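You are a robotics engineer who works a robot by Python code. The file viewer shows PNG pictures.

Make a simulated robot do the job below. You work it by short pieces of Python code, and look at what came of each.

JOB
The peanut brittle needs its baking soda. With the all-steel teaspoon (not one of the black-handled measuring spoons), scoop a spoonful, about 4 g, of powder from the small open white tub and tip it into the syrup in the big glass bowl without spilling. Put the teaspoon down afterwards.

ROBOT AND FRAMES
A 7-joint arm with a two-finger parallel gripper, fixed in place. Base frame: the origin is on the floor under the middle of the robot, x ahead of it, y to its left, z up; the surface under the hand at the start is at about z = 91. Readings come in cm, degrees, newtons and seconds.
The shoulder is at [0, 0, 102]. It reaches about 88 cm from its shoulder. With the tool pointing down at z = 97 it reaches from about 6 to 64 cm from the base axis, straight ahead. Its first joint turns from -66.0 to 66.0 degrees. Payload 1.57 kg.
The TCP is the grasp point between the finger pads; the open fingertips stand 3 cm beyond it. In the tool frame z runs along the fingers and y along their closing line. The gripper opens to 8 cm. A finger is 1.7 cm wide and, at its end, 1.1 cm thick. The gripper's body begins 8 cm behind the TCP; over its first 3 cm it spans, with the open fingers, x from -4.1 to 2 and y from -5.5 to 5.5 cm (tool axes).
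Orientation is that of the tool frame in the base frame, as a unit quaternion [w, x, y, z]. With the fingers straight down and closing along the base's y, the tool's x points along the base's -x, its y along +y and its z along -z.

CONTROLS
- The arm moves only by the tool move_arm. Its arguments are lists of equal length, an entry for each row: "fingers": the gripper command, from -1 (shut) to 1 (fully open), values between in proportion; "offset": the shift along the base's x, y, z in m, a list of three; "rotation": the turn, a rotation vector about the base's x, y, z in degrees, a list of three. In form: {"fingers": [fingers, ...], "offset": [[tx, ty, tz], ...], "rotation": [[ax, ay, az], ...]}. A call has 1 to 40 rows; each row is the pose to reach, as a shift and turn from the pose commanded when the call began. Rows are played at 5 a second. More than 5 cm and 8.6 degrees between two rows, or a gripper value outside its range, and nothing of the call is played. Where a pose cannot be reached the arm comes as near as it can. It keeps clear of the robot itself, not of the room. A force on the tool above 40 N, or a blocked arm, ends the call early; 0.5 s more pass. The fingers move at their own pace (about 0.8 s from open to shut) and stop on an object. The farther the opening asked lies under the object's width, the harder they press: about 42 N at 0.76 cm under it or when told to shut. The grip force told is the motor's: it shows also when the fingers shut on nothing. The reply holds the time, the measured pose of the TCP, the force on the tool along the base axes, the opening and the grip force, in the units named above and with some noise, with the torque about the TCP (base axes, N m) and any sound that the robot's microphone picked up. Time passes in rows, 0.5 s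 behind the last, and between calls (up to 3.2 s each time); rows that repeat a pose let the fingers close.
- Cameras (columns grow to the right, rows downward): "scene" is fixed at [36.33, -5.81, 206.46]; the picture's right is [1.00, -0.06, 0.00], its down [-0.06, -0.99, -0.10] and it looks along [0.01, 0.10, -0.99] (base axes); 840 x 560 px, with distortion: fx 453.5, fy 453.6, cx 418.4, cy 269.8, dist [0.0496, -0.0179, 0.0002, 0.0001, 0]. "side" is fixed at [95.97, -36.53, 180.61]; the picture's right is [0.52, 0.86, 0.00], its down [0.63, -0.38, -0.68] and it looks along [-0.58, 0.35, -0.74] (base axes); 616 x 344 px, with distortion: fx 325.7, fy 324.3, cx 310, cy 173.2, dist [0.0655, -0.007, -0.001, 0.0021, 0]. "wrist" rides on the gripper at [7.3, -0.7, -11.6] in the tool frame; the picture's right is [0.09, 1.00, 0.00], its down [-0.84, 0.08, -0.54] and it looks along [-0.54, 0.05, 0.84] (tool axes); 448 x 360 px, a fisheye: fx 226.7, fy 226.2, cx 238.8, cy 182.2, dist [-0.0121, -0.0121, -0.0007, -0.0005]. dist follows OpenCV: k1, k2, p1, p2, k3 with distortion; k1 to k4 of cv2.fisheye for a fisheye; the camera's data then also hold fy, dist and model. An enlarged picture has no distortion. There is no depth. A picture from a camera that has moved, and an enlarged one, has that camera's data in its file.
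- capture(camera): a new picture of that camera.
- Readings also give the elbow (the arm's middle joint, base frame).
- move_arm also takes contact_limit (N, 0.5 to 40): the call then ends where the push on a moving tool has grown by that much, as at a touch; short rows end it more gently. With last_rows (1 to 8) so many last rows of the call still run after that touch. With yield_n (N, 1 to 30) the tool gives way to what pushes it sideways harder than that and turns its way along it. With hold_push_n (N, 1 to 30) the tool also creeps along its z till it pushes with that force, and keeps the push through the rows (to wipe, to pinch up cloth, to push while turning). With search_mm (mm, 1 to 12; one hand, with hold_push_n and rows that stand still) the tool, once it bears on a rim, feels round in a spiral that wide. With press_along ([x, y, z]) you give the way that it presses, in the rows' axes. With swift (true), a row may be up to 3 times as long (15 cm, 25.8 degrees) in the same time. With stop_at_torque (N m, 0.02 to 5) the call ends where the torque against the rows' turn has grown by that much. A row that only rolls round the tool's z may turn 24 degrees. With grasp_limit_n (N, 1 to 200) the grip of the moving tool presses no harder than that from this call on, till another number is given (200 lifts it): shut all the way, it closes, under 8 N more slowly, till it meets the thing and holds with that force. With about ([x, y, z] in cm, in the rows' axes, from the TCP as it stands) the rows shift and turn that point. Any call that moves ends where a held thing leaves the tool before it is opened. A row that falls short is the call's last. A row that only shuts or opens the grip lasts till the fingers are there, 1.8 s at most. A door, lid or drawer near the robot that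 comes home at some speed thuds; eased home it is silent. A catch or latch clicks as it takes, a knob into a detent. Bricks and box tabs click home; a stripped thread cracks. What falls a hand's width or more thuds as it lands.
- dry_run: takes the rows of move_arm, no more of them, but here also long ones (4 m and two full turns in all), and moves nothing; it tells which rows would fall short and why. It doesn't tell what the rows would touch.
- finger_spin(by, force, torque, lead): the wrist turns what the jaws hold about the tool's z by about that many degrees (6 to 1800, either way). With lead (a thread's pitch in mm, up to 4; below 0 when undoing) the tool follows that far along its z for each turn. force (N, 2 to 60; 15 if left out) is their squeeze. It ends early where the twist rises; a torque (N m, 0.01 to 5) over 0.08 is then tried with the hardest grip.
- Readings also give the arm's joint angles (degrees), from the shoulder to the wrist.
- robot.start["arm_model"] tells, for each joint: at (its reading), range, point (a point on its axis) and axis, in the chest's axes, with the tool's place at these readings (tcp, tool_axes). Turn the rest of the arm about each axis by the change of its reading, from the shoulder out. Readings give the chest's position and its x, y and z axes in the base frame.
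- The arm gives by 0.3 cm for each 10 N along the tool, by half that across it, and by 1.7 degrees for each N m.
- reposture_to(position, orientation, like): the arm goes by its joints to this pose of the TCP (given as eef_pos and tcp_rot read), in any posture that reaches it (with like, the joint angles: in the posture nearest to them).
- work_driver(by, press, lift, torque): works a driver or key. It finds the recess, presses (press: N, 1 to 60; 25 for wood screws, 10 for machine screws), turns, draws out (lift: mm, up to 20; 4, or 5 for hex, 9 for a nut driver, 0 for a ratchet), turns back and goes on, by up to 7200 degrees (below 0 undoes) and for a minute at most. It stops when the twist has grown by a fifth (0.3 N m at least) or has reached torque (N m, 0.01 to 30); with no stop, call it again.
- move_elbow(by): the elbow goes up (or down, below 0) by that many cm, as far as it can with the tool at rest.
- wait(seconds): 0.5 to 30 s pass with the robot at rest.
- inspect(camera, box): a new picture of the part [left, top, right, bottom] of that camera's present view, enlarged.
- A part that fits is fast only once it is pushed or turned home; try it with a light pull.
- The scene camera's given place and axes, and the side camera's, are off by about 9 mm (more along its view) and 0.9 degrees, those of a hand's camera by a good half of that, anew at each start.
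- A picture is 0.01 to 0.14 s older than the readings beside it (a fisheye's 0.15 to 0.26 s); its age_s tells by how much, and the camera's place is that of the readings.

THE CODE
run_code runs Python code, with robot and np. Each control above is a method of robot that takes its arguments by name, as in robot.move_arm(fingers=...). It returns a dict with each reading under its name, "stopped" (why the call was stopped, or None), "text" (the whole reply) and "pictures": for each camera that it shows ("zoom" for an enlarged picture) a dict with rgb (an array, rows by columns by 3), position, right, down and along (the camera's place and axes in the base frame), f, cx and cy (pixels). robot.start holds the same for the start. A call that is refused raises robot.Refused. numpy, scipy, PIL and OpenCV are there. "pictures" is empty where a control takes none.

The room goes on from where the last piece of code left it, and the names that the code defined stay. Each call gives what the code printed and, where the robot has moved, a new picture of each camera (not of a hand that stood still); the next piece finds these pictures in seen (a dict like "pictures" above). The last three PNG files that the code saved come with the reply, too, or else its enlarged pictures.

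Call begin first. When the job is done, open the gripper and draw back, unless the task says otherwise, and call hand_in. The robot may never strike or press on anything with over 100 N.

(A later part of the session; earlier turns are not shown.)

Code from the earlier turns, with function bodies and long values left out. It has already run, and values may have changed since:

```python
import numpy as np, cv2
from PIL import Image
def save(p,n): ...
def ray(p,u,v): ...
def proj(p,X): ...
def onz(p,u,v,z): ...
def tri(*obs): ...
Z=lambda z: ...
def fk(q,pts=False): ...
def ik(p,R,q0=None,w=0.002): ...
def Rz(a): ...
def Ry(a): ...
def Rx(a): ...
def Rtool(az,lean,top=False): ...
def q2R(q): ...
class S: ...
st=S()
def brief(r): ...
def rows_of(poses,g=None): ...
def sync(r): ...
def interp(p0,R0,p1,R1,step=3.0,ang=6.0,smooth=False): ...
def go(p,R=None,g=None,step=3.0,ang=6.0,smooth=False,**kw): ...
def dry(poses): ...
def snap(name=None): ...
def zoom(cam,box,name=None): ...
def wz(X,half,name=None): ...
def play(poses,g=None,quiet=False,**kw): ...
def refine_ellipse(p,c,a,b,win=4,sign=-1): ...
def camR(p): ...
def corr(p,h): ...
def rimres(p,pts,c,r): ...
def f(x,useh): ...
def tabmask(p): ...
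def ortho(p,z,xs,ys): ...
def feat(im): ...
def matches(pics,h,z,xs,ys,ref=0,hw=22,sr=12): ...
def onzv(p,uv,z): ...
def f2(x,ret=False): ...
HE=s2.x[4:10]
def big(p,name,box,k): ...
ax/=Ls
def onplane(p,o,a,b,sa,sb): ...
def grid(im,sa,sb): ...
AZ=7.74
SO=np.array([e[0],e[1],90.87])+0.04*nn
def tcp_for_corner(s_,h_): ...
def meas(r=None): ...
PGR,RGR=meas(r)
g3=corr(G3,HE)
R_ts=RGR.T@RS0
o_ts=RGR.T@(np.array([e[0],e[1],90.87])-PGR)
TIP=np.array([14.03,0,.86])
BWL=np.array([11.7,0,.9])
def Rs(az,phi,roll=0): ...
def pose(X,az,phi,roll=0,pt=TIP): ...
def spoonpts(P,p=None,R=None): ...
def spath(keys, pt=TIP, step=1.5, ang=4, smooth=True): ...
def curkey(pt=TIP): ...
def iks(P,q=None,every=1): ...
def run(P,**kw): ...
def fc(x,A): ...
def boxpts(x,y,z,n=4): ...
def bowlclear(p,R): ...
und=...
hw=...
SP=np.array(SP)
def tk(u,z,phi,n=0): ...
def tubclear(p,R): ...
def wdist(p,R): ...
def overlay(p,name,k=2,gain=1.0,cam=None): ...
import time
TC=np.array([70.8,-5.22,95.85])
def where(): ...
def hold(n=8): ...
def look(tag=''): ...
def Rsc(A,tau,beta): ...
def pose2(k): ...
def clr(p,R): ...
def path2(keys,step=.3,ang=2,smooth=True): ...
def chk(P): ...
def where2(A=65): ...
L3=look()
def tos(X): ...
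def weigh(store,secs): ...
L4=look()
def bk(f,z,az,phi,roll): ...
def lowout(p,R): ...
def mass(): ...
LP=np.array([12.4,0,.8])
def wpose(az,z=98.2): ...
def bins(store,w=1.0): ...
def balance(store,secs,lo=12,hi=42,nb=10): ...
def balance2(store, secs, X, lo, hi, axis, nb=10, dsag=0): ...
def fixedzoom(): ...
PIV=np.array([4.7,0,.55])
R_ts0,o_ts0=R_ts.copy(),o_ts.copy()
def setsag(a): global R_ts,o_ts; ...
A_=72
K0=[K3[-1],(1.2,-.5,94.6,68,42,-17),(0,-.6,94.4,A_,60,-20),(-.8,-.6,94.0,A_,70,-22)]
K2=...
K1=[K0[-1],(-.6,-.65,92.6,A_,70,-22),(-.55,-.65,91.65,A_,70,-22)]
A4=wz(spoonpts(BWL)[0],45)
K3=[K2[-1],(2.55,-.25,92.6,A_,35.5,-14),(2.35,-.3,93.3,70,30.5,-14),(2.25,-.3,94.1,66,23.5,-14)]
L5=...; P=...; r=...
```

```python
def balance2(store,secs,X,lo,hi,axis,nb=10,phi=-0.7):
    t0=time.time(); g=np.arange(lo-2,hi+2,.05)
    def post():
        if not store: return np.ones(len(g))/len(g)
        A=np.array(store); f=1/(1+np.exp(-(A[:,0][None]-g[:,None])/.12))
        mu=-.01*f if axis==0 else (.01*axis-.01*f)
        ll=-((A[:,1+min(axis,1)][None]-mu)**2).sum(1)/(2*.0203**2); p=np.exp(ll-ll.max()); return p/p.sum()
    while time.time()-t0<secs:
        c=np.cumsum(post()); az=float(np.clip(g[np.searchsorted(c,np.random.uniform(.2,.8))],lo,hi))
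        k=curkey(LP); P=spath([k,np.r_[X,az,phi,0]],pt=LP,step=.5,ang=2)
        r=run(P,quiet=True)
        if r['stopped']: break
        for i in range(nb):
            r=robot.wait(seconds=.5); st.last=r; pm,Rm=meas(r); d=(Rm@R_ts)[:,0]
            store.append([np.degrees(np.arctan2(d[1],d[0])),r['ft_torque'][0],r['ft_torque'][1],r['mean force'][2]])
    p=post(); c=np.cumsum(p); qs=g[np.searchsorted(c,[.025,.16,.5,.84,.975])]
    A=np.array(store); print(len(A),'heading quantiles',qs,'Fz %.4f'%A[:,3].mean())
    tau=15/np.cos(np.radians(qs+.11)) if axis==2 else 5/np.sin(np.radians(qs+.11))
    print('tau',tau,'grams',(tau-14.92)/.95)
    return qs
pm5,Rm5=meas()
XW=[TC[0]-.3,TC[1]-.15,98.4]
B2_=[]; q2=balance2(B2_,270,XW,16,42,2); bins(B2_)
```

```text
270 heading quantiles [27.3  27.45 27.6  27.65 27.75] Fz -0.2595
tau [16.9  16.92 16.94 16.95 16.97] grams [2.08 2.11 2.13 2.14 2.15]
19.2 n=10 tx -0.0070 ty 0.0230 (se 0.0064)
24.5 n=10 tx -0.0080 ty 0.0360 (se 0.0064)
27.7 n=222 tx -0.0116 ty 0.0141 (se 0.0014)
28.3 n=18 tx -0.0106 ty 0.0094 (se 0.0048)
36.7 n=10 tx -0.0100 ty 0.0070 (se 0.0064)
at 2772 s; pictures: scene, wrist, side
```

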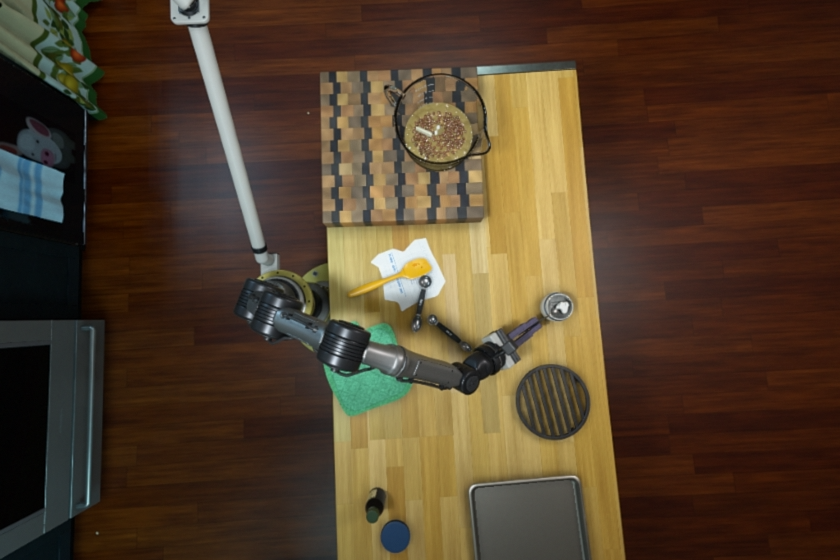

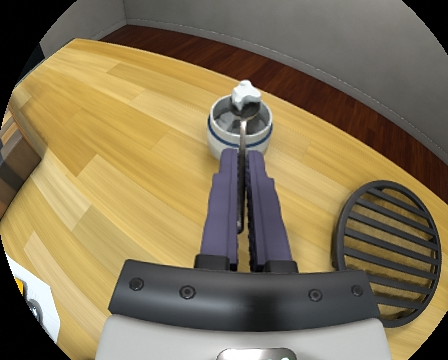

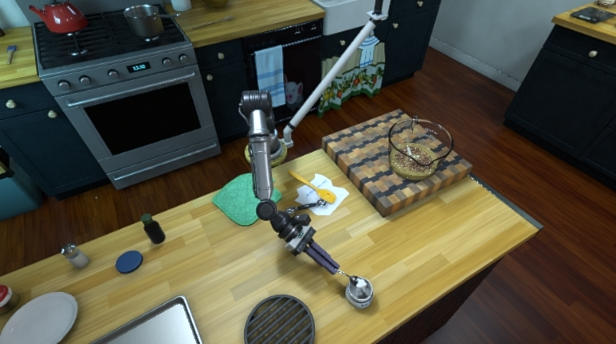

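```python
lw=corr(L5[0],HE); lsd=dict(L5[1]); lsc=dict(L5[2]); pm,Rm=pm5,Rm5
neck=spoonpts([9.4,0,1.2],pm,Rm)[0]
for c,uv in ((lsd,(212,143)),(lsc,(295,388)),(lw,(437/2,724/2))):
    d=np.array(uv)-proj(c,neck)[0]; c['cx']+=d[0]; c['cy']+=d[1]; print(d)
for nm,a,b,c in (('rear',(345/2,503/2),(306,163),(384,270)),('left',(320/2,355/2),(367,156),(445,181)),('right',(620/2,440/2),(315,249),(500,345)),('bump',(455/2,270/2),(403,207),(537,207)),('notch',(482/2,436/2),(322,190),(440,282))):
    X,er=tri((lw,*a),(lsd,*b),(lsc,*c)); print(nm,tos(X),er)
def volume(lsc,pm,Rm,seed,thr,tops):
    g=lsc['rgb'].astype(float).mean(2); m=(g>thr).astype(np.uint8); m=cv2.morphologyEx(m,cv2.MORPH_OPEN,np.ones((25,25),np.uint8))|0
    m0=(g>thr).astype(np.uint8); n,lab=cv2.connectedComponents(m); m=(lab==lab[seed[1],seed[0]]).astype(np.uint8); m=cv2.dilate(m,np.ones((21,21),np.uint8))&m0
    zt=spoonpts([12.5,0,1.2],pm,Rm)[0][2]; vv,uu=np.nonzero(m); X=onzv(lsc,np.c_[uu,vv].astype(float),zt); Sx=(X[::7]-pm)@Rm; Sx=(Sx-o_ts)@R_ts
    e_=onzv(lsc,np.array([[470.,290],[471,290],[470,291]]),zt); a=np.linalg.norm(np.cross(e_[1]-e_[0],e_[2]-e_[0]))
    b=np.interp(Sx[:,0],*und.T)+.12; w=np.interp(Sx[:,0],*hw.T); k=np.clip(abs(Sx[:,1])/w,0,1); floor=np.minimum(b+(0.88-b)*k**2,.88)
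    print('area %.2f'%(m.sum()*a),'centroid',Sx.mean(0),'mean floor %.2f'%floor.mean(),[(t,round((t-floor).mean()*m.sum()*a,2)) for t in tops]); return m
m5=volume(lsc,pm,Rm,(480,250),135,(1.2,1.3,1.4,1.5))
Image.fromarray(np.hstack([L3[2]['rgb'][130:430,280:640],L4[2]['rgb'][120:420,260:620],L5[2]['rgb'][120:420,260:620],np.dstack([m5*255]*3)[120:420,260:620].astype(np.uint8)])).save('a.png')
Image.fromarray(np.hstack([L3[0]['rgb'],L4[0]['rgb'],L5[0]['rgb']])).save('b.png')
```

```text
[-23.88  46.63]
[-28.13  45.46]
[-7.91  0.31]
rear [11.56  0.65  1.18] [0.19, 0.18, 0.01]
left [12.89  1.13  1.56] [0.03, 0.17, 0.18]
right [12.38 -1.35  1.35] [0.11, 0.1, 0.16]
bump [13.89  0.12  1.74] [0.06, 0.03, 0.04]
notch [12.1  -0.1   1.53] [0.14, 0.04, 0.17]
area 4.88 centroid [12.93 -0.02  1.18] mean floor 0.60 [(1.2, np.float64(2.93)), (1.3, np.float64(3.42)), (1.4, np.float64(3.91)), (1.5, np.float64(4.4))]
at 2772 s; pictures: a.png, b.png
```

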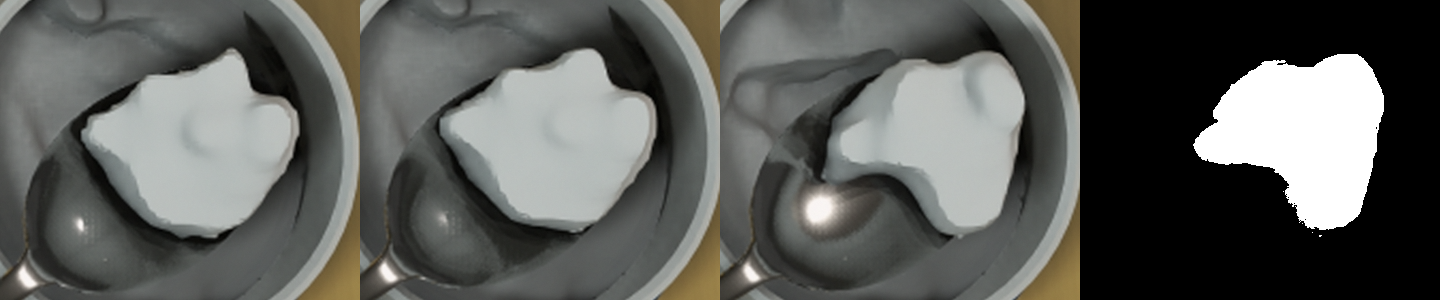

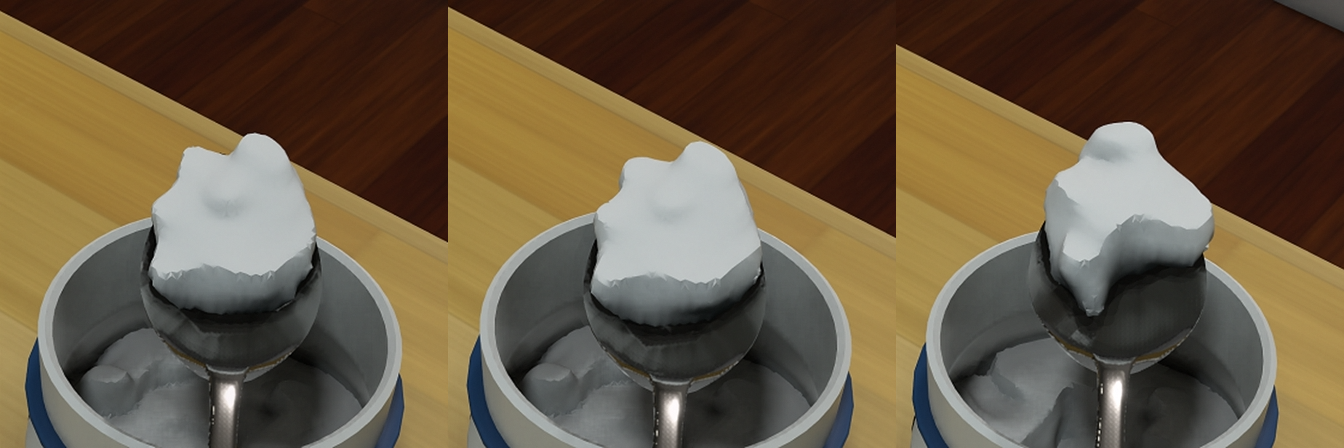

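```python
r=run(spath([curkey(LP),np.r_[TC[0]-.6,TC[1]-.2,98.0,30,0,0]],pt=LP,step=.4,ang=2)); print(clr(*meas()))
p0,R0_=st.p.copy(),st.R.copy(); fw=(R0_@R_ts)[:,0]; sd=(R0_@R_ts)[:,1]
P=[(p0+.35*fw*(-1)**i,R0_) for i in range(8)]+[(p0,R0_)]*2+[(p0+.35*sd*(-1)**i,R0_) for i in range(8)]+[(p0,R0_)]*3
r=play(P)
r=run(spath([curkey(LP),np.r_[TC[0]-.5,TC[1]-.2,99.2,32,-7,0]],pt=LP,step=.4,ang=2))
L6=look()
```

```text
t 2773.1 pos [ 61.83 -10.13  99.49] cmd [ 61.83 -10.07  99.66] angerr 0.14 F [-0.7, 0.2, -0.5] T [0.0, 0.01, 0.02] w 0.61 gf 41.9 q [23.7, 32.9, 15.9, 83.0, 88.3, 44.9, 58.7] stop None
[ 1.38  2.5  97.02  4.65 50.01]
t 2777.4 pos [ 61.98 -10.07  99.7 ] cmd [ 61.83 -10.07  99.66] angerr 0.21 F [0.8, 0.1, -0.3] T [-0.03, 0.01, 0.0] w 0.61 gf 42.5 q [23.6, 32.8, 16.0, 82.8, 88.2, 44.8, 59.0] stop None
t 2778.9 pos [ 62.11 -10.43  99.5 ] cmd [ 61.99 -10.43  99.68] angerr 0.15 F [-0.2, 0.3, -0.3] T [-0.02, 0.04, -0.04] w 0.61 gf 42.3 q [25.5, 34.2, 18.7, 81.5, 95.8, 51.7, 50.1] stop None
at 2779 s; pictures: scene, wrist, side, a.png, b.png, c.png
```

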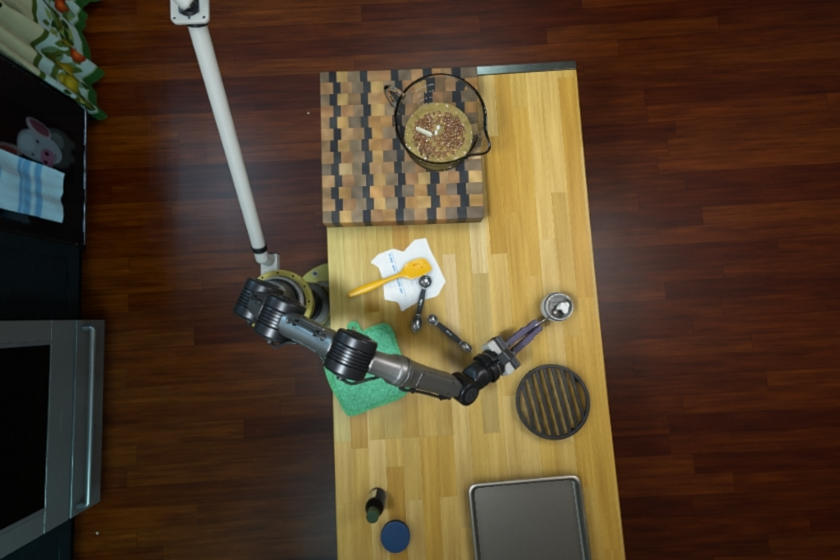

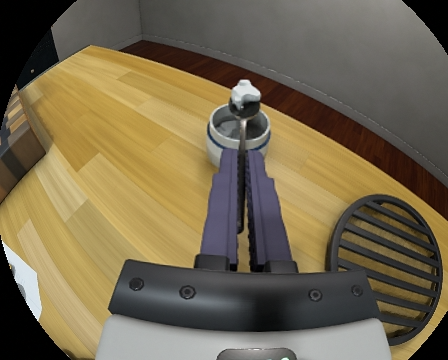

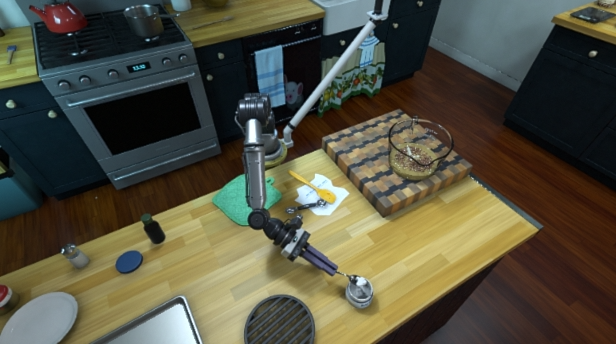

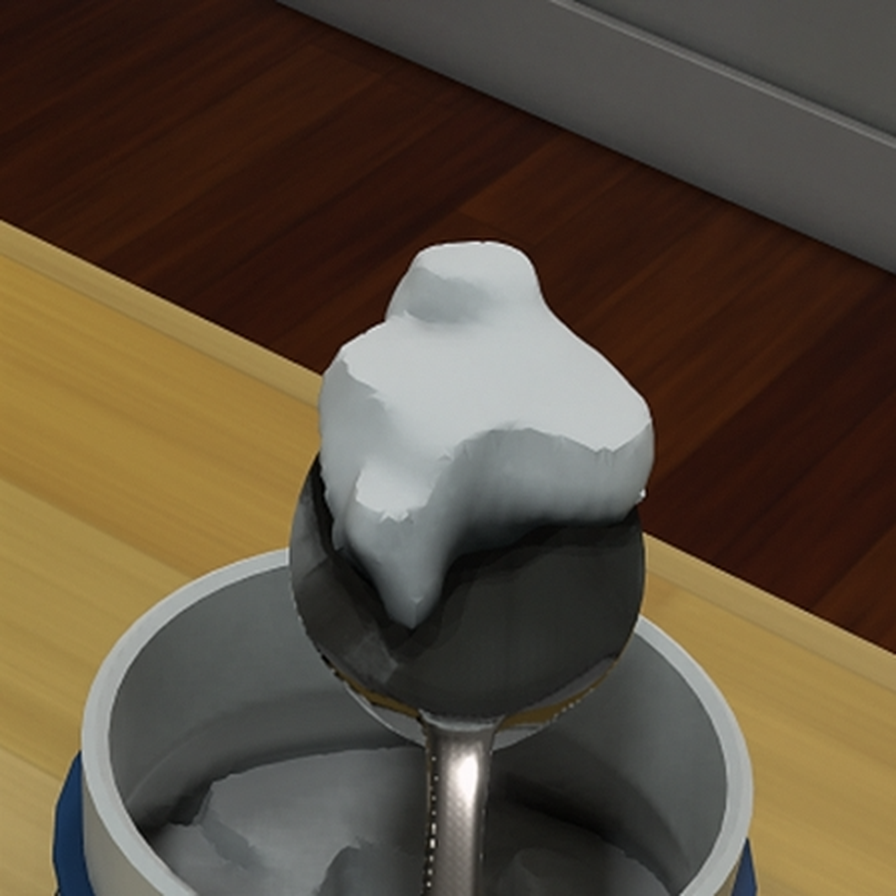

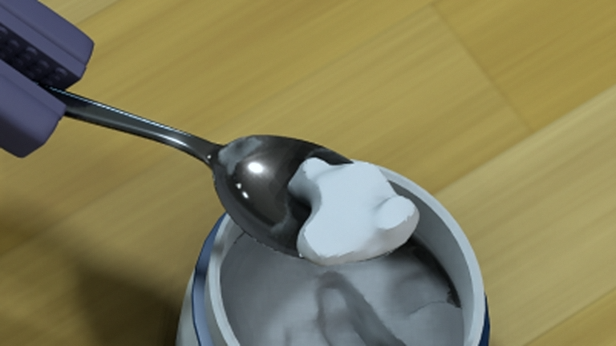

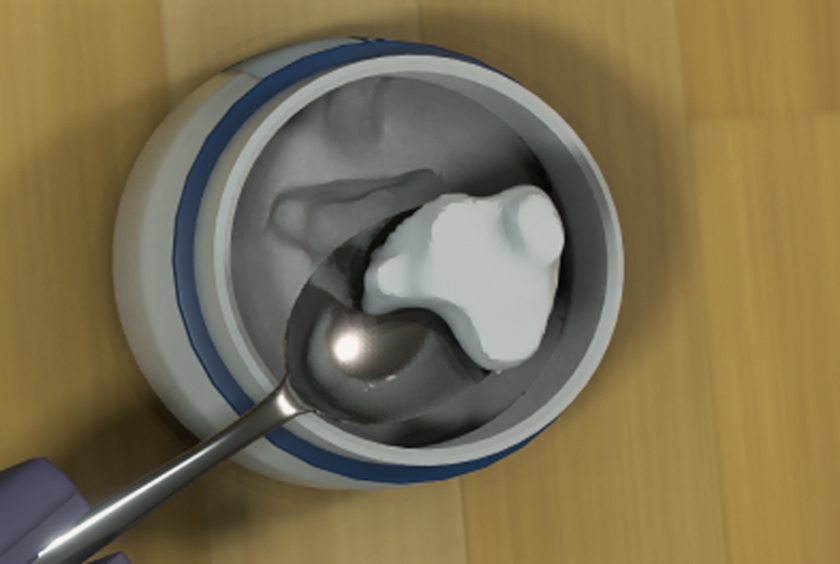

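```python
k0=curkey()
K1_=np.r_[k0[:2],105,34,-5,0]; KM=np.r_[66,12,116,42,-5,0]; KB=bk(1.2,116,62,-5,0)
Pa=spath([k0,K1_],step=.7,ang=2); Pb=spath([K1_,KM],step=1.2,ang=2); Pc=spath([KM,KB],step=1.4,ang=2)
print(len(Pa),len(Pb),len(Pc),min(bowlclear(*x) for x in Pb+Pc))
for P in (Pa,Pb,Pc):
    t_=dry(P[:40]); print(t_)
    if 'every row' not in t_: break
    r=run(P)
    if r['stopped']: break
C2=wz(spoonpts(BWL)[0],30); Image.fromarray(np.hstack([L6[0]['rgb'],C2['rgb']])).save('a.png')
KD=[curkey(),bk(1.2,112,60,22,0),bk(1.2,107.5,58,43,0),bk(1.0,104.5,56,58,0)]
Pd=spath(KD,step=.8,ang=3.5); print(min(bowlclear(*x) for x in Pd),max(wdist(*x) for x in Pd),dry(Pd))
KE=[KD[-1],bk(1.0,104.5,53,60,-45),bk(1.0,105,50,61,-90)]
Pe=spath(KE,step=.8,ang=5); print(min(bowlclear(*x) for x in Pe),min(lowout(*x) for x in Pe)); print(iks(Pd+Pe)[::6].round(1))
```

```text
13 28 39 4.5
every row is in reach
t 2781.7 pos [ 62.36 -10.93 105.57] cmd [ 62.21 -10.75 105.61] angerr 0.33 F [-0.5, -0.7, 0.0] T [-0.02, -0.02, 0.0] w 0.61 gf 42.0 q [25.9, 32.4, 12.9, 79.0, 84.5, 52.6, 63.9] stop None
every row is in reach
t 2787.4 pos [ 57.6    4.44 116.67] cmd [ 57.5    4.56 116.61] angerr 0.20 F [-1.0, -0.7, -0.3] T [-0.05, 0.02, 0.03] w 0.61 gf 41.5 q [12.0, 16.7, 9.5, 88.2, 78.3, 49.0, 77.9] stop None
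every row is in reach
t 2795.4 pos [ 38.93  29.02 116.5 ] cmd [ 38.85  29.   116.61] angerr 0.40 F [-0.7, 0.4, 0.2] T [0.03, 0.0, 0.01] w 0.61 gf 42.3 q [-21.0, -4.3, 15.7, 109.2, 89.8, 36.5, 70.6] stop None
4.6 63.71428896118399 every row is in reach
4.9 116.0
[[-20.8  -4.3  15.5 109.3  89.3  37.   71.    0. ]
 [-23.3  -0.7   8.3 106.9  67.1  34.4  94.    0. ]
 [-29.5   8.4  -0.3  94.3  27.   45.7 135.8   0. ]
 [-35.9  23.4  -5.   73.9   7.9  69.8 156.    0. ]
 [-39.1  38.5  -8.4  53.3   1.8  91.1 162.8   0. ]
 [-39.9  42.5  -9.2  47.6   0.4  96.3 163.    0. ]
 [-43.3  40.   -8.5  51.7  -6.8  92.3 154.    0. ]
 [-48.7  33.2  -6.   62.8 -18.7  81.2 139.5   0. ]
 [-52.8  24.6  -2.5  76.5 -30.4  66.7 126.9   0. ]
 [-54.1  19.3  -0.3  84.8 -37.7  57.  119.6   0. ]]
at 2795 s; pictures: scene, wrist, side, a.png
```

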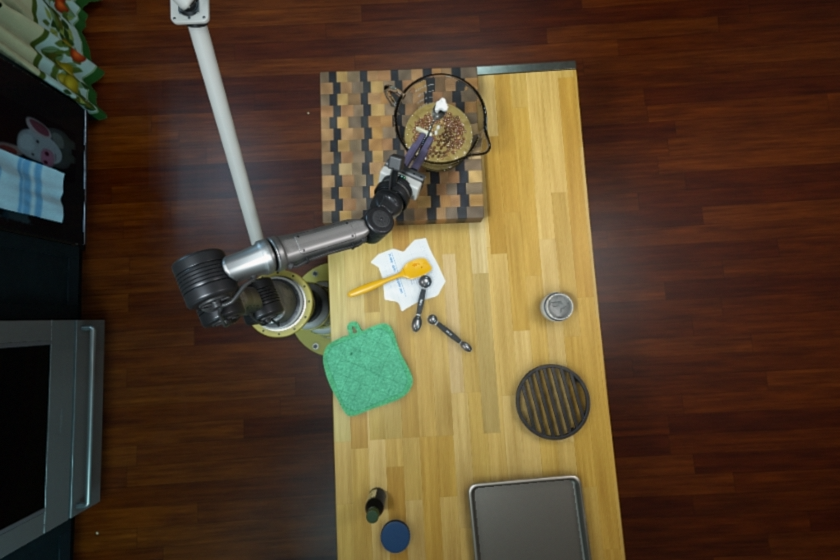

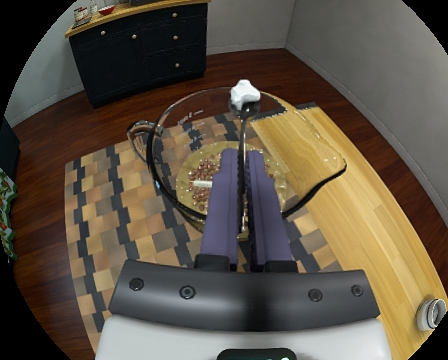

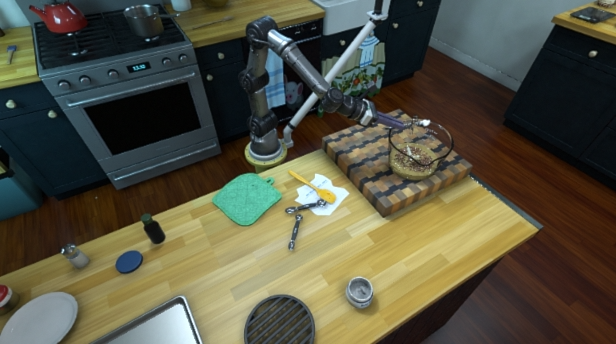

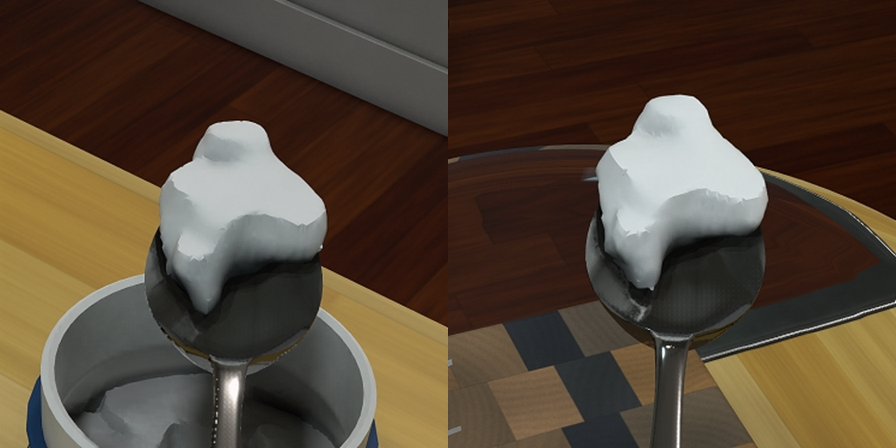

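```python
r=run(Pd)
if not r['stopped']:
    print(dry(Pe)); r=run(Pe); r=robot.wait(seconds=1.5); st.last=r
D2=wz(spoonpts(BWL)[0],60,'a.png'); D3=zoom('side',[375,105,470,190],'b.png')
```

```text
t 2801.3 pos [ 41.62  34.76 114.8 ] cmd [ 41.59  34.96 114.85] angerr 0.55 F [-0.4, -0.1, 0.2] T [-0.02, 0.02, -0.01] w 0.61 gf 42.4 q [-39.5, 41.8, -9.1, 49.0, 1.0, 95.1, 163.5] stop None
every row is in reach
t 2807.5 pos [ 39.69  35.27 114.66] cmd [ 39.57  35.36 114.72] angerr 0.42 F [-0.2, 0.1, 0.1] T [0.01, 0.02, -0.01] w 0.61 gf 41.8 q [-53.9, 17.8, 1.4, 85.4, -38.6, 55.3, 118.8] stop None
at 2809 s; pictures: scene, wrist, side, a.png, b.png
```

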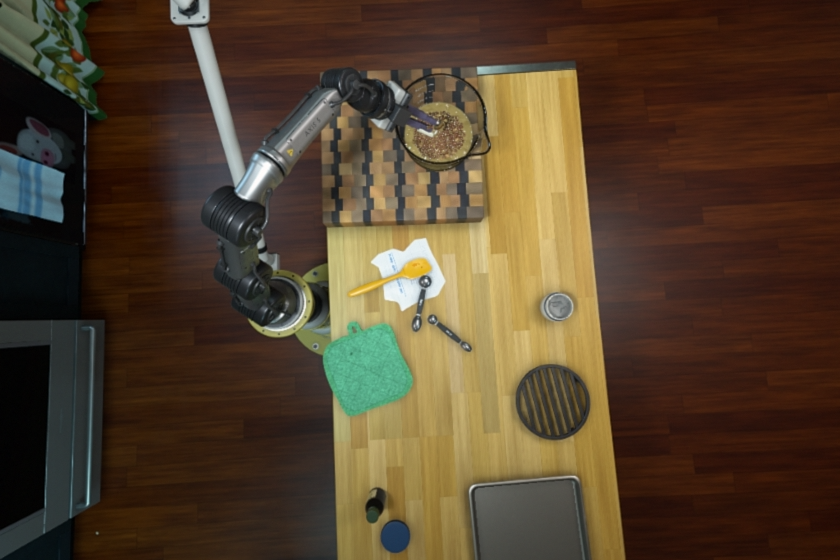

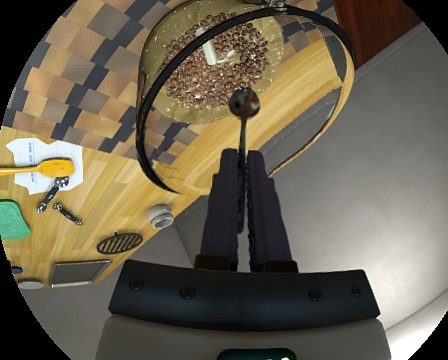

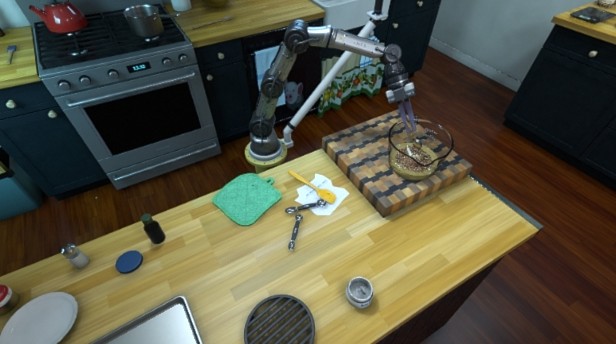

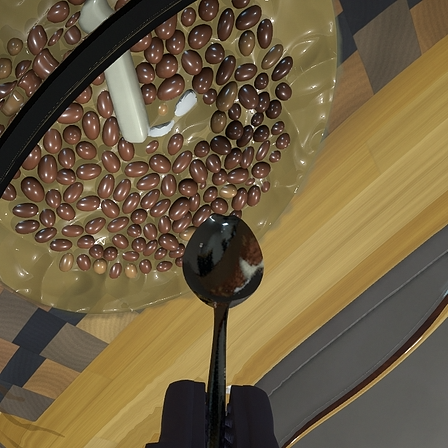

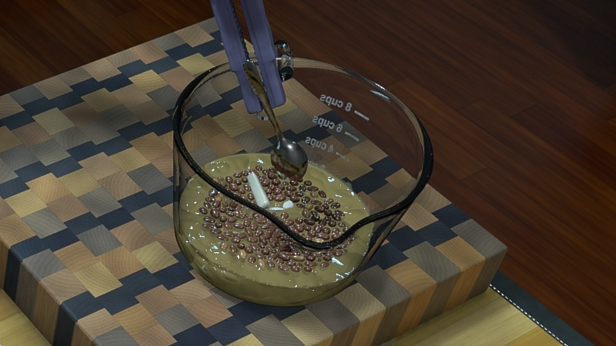

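```python
Pu=spath([KE[2],bk(1.0,109,53,57,-45),bk(1.0,113,58,45,0),bk(1.0,117,62,24,0)],step=1.2,ang=6); print(min(bowlclear(*x) for x in Pu),dry(Pu))
r=run(Pu)
Zs=fixedzoom(); big(Zs,'a.png',(0,0,448,448),2)
camT=dict(g3); camT.update(f=Zs['f'],cx=Zs['cx'],cy=Zs['cy'])
for a in (4,5,6,7):
    Q=(np.array([[14.03,0,.86],[9.45,0,1.2]])-PIV)@Ry(a).T+PIV
    print(a,(proj(camT,PGR+(o_ts0+Q@R_ts0.T)@RGR.T)*2).ravel())
U2=zoom('side',[375,105,470,190],'b.png')
```

```text
4.9 every row is in reach
t 2815.1 pos [ 39.73  30.15 123.04] cmd [ 39.56  30.33 123.01] angerr 0.34 F [-0.3, 0.2, -2.0] T [-0.01, 0.04, -0.02] w 0.61 gf 42.1 q [-28.7, 11.5, -2.6, 81.4, 22.6, 60.0, 140.4] stop None
4 [438.85 274.01 427.15 546.43]
5 [437.39 285.42 426.39 551.28]
6 [435.94 296.84 425.62 556.2 ]
7 [434.5  308.26 424.86 561.2 ]
at 2815 s; pictures: scene, wrist, side, a.png, b.png
```

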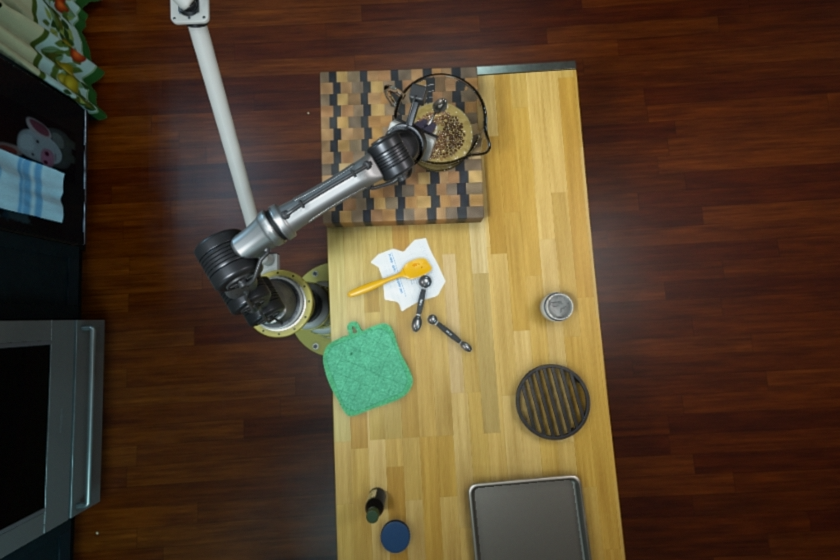

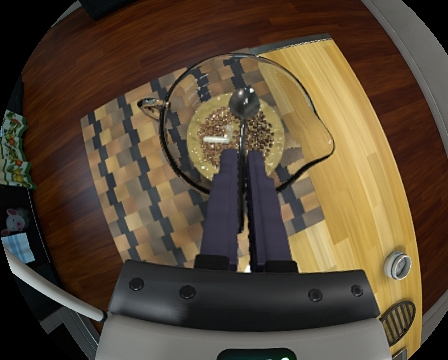

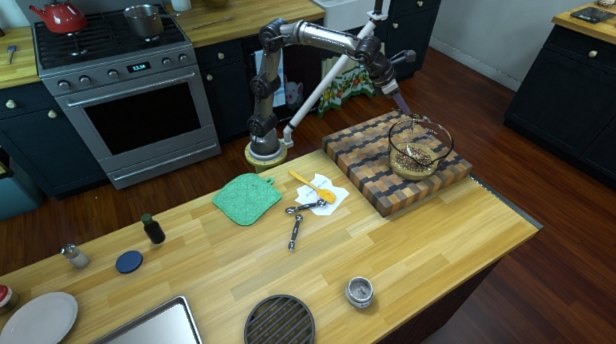

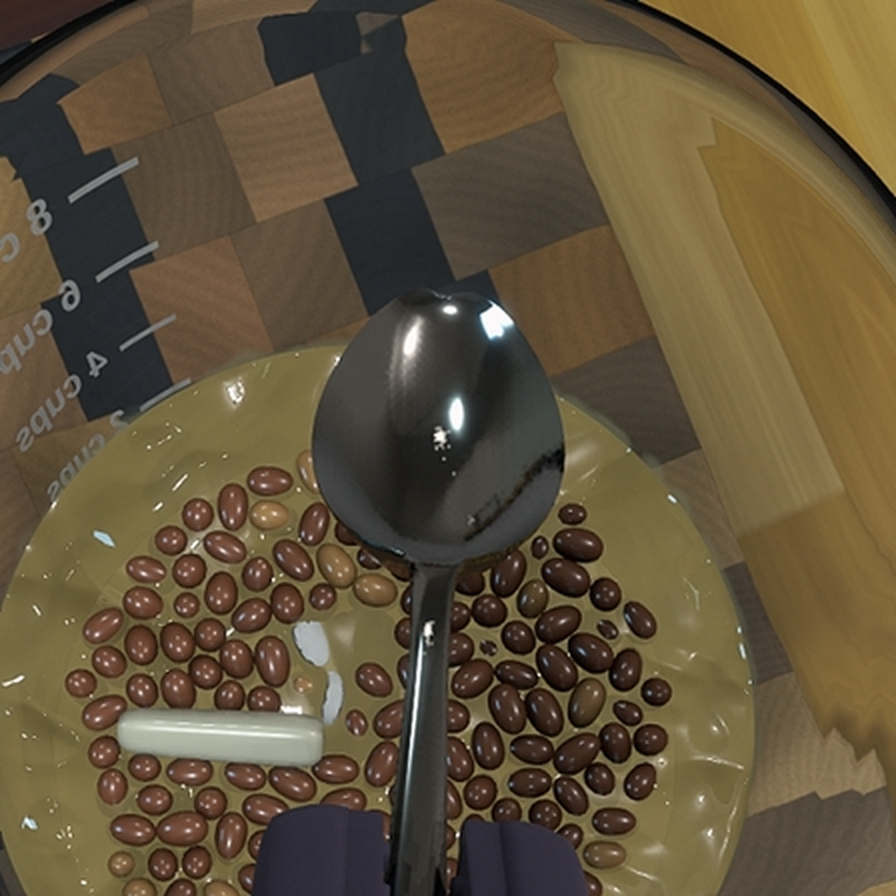

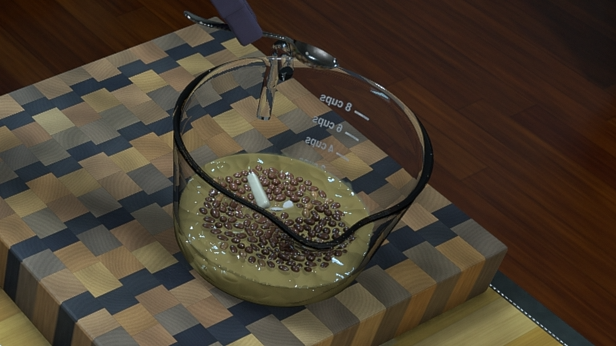

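```python
setsag(5.6)
TD=np.array([54.0,-33.1,91.73])
P=spath([curkey(),np.r_[55,18,120,50,15,0],np.r_[62,-10,116,25,12,0],np.r_[TD+[0,0,12],AZ,.5,0]],step=3.5,ang=6); print(len(P),min(bowlclear(*x) for x in P),dry(P[:40]))
r=run(P)
P=spath([curkey(),np.r_[TD+[0,0,3],AZ,.5,0]],step=1.5); print(dry(P)); print(fk(iks(P)[-1,:7],True)[2][5])
r=run(P,contact_limit=4)
Y1=zoom('side',[130,170,270,300],'a.png')
```

```text
36 8.5 every row is in reach
t 2822.5 pos [ 43.04 -34.48 105.37] cmd [ 42.88 -34.45 105.41] angerr 0.29 F [-0.5, 0.0, -0.2] T [0.0, 0.0, 0.0] w 0.61 gf 42.0 q [57.2, 24.7, 8.0, 97.5, 80.1, 53.1, 59.7] stop None
every row is in reach
[ 23.8  -37.09 107.25]
t 2826.7 pos [ 43.17 -34.53  96.36] cmd [ 42.88 -34.45  96.41] angerr 0.23 F [0.2, -0.3, -1.4] T [0.03, 0.03, 0.03] w 0.61 gf 41.8 q [57.1, 30.3, 15.3, 97.9, 90.3, 52.0, 43.0] stop None
at 2827 s; pictures: scene, wrist, side, a.png
```

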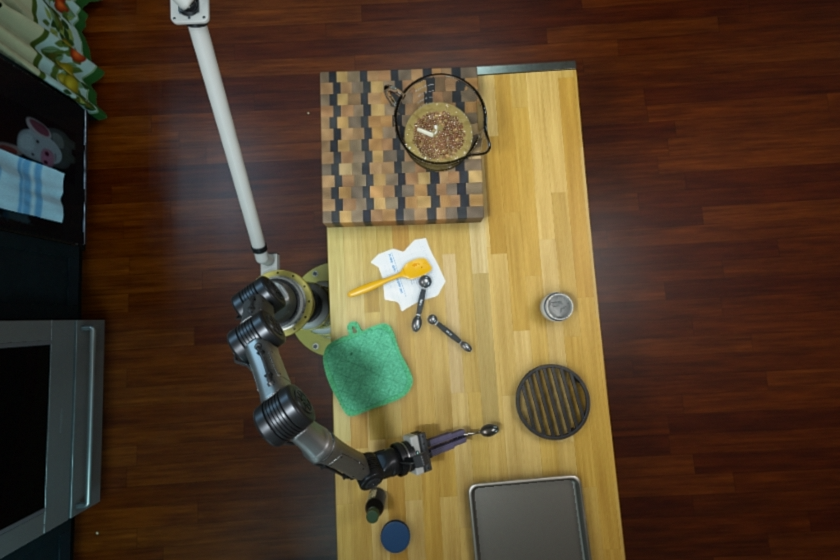

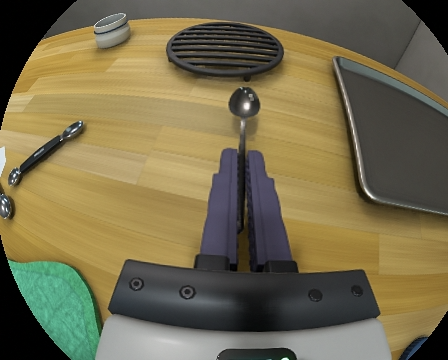

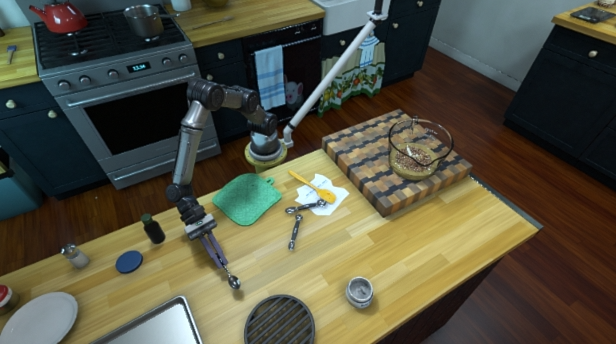

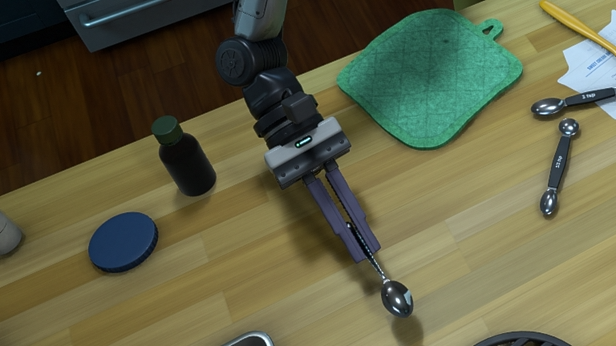

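```python
r=go(st.p+[0,0,-2.3],step=.5,contact_limit=3)
if not r['stopped']: r=go(st.p+[0,0,-1.1],step=.05,contact_limit=2.2)
print('lowest spoon point',spoonpts(SP)[:,2].min().round(2),'tip',spoonpts(TIP)[0])
if spoonpts(SP)[:,2].min()<91.25:
    r=play([(st.p,st.R)]*10,g=[-.9,-.8,-.75,-.7,-.6,-.5,-.4,-.3,-.3,-.3])
Y2=wz(SO+ax*7,65,'a.png')
```

```text
t 2828.0 pos [ 42.8  -34.6   93.97] cmd [ 42.88 -34.45  94.11] angerr 0.29 F [0.2, 0.1, 0.2] T [0.02, -0.04, -0.01] w 0.61 gf 41.7 q [57.2, 32.2, 17.1, 97.4, 92.7, 52.1, 39.0] stop None
time: 2832.6
eef_pos: [42.93, -34.62, 93.15]
tcp_rot: [-0.033, 0.86, 0.06, 0.505]
ft_force: [-0.9, -0.1, 1.2]
ft_torque: [0.01, -0.02, 0.02]
grip_width: 0.61
grasp_force: 42.2
joint angles: [57.2, 32.9, 17.8, 97.0, 93.8, 52.4, 37.5]
elbow: [14.51, -22.08, 126.72]
joints allow a turn about the tool's z of: [130.0, -220.0]
chest position: [-0.05, -0.06, 102.09]
chest axes: [[1.0, 0.0, 0.0], [0.0, 1.0, 0.0], [0.0, 0.0, 1.0]]
stopped in row 21: the force on the tool changed by as much as was asked; the commanded pose now lies on the row's line, as far along as the tool got
t 2832.6 pos [ 42.93 -34.62  93.15] cmd [ 42.93 -34.62  93.15] angerr 0.00 F [-0.9, -0.1, 1.2] T [0.01, -0.02, 0.02] w 0.61 gf 42.2 q [57.2, 32.9, 17.8, 97.0, 93.8, 52.4, 37.5] stop stopped in row 21: the force on the tool changed by as much as was asked; the commanded pose now lies on the row's line, as far along as the tool got
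lowest spoon point 90.66 tip [ 54.06 -33.28  91.5 ]
t 2835.2 pos [ 42.92 -34.62  93.13] cmd [ 42.93 -34.62  93.15] angerr 0.00 F [-1.2, 0.8, 1.0] T [0.02, 0.0, -0.01] w 2.79 gf 0.0 q [57.2, 32.9, 17.8, 97.0, 93.8, 52.3, 37.5] stop None
at 2835 s; pictures: scene, wrist, side, a.png
```

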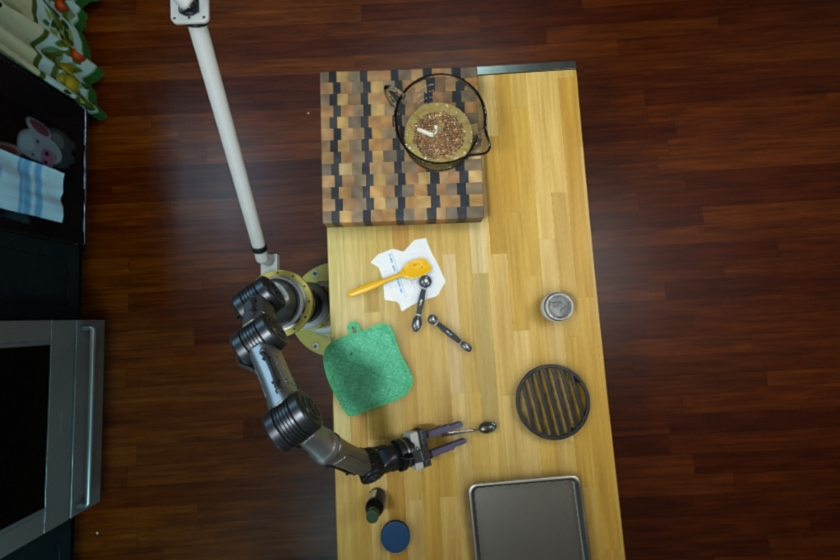

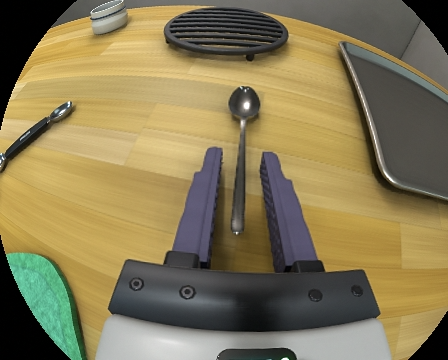

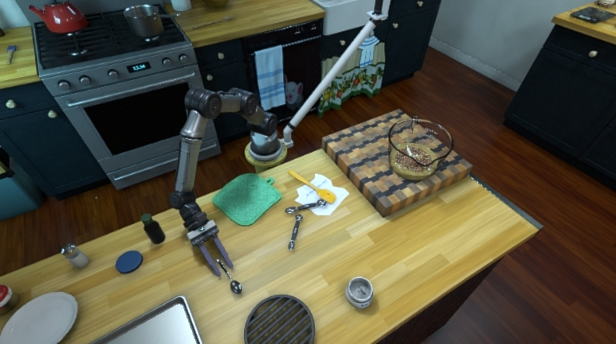

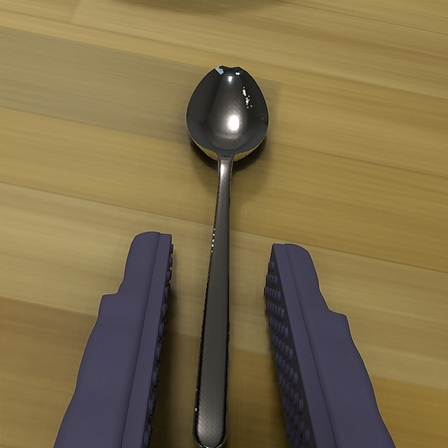

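```python
go(st.p+[0,0,3],step=.7); go(st.p+[0,0,12],step=2.5)
go([32,-22,124],Rtool(20,15,True),g=1)
r=robot.wait(seconds=1)
N1=zoom('scene',[440,170,620,340],'a.png'); N2=zoom('scene',[360,50,520,190],'b.png'); N3=zoom('side',[300,150,480,320],'c.png')
```

```text
t 2836.7 pos [ 42.78 -34.41  96.37] cmd [ 42.93 -34.62  96.15] angerr 0.11 F [-0.2, 0.1, -1.4] T [0.01, -0.02, -0.02] w 2.79 gf 0.1 q [57.3, 30.1, 15.8, 97.7, 90.6, 52.2, 42.5] stop None
t 2838.3 pos [ 43.03 -34.33 108.23] cmd [ 42.93 -34.62 108.15] angerr 0.16 F [-0.2, -0.3, -1.2] T [-0.01, 0.02, 0.02] w 2.79 gf 0.0 q [57.2, 22.3, 7.6, 95.9, 77.2, 54.0, 64.8] stop None
t 2840.5 pos [ 32.14 -21.86 123.85] cmd [ 32. -22. 124.] angerr 0.22 F [0.2, 0.6, -0.3] T [-0.03, -0.02, 0.0] w 7.99 gf 0.0 q [41.7, 11.9, -9.6, 80.0, 13.2, 90.5, 119.5] stop None
at 2842 s; pictures: scene, wrist, side, a.png, b.png, c.png
```

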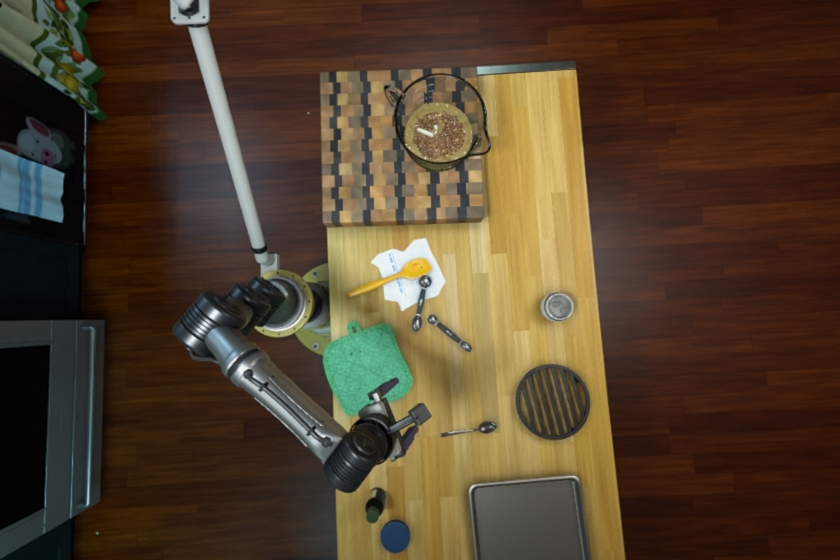

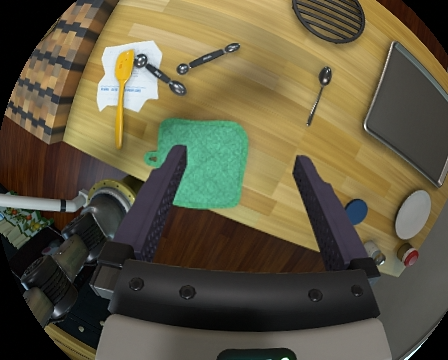

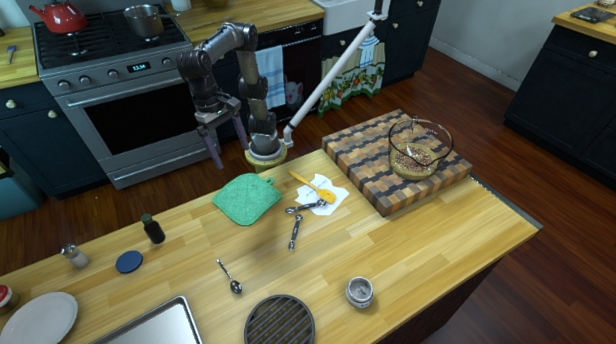

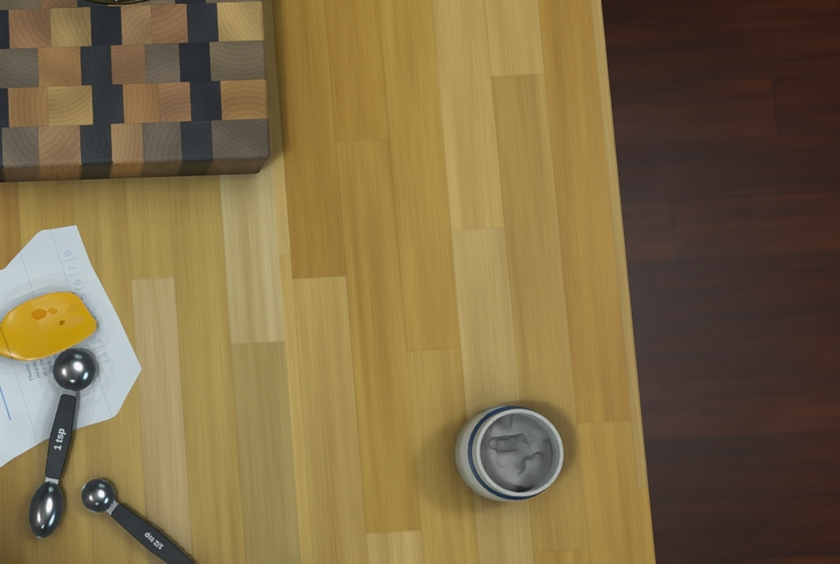

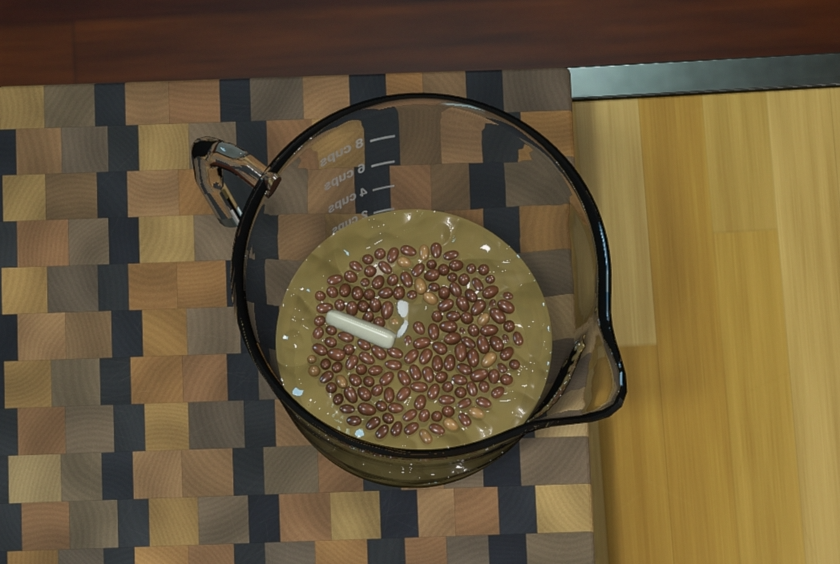

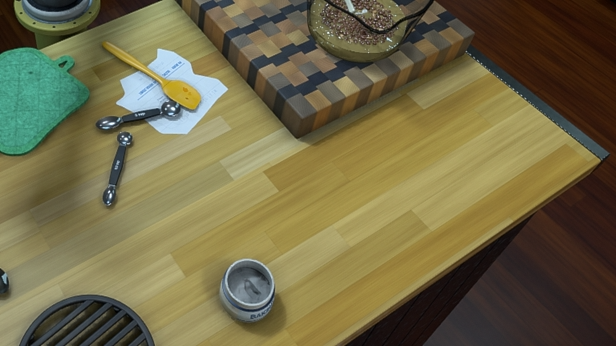

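Request:
hand_in()

```text
Handed in.
```

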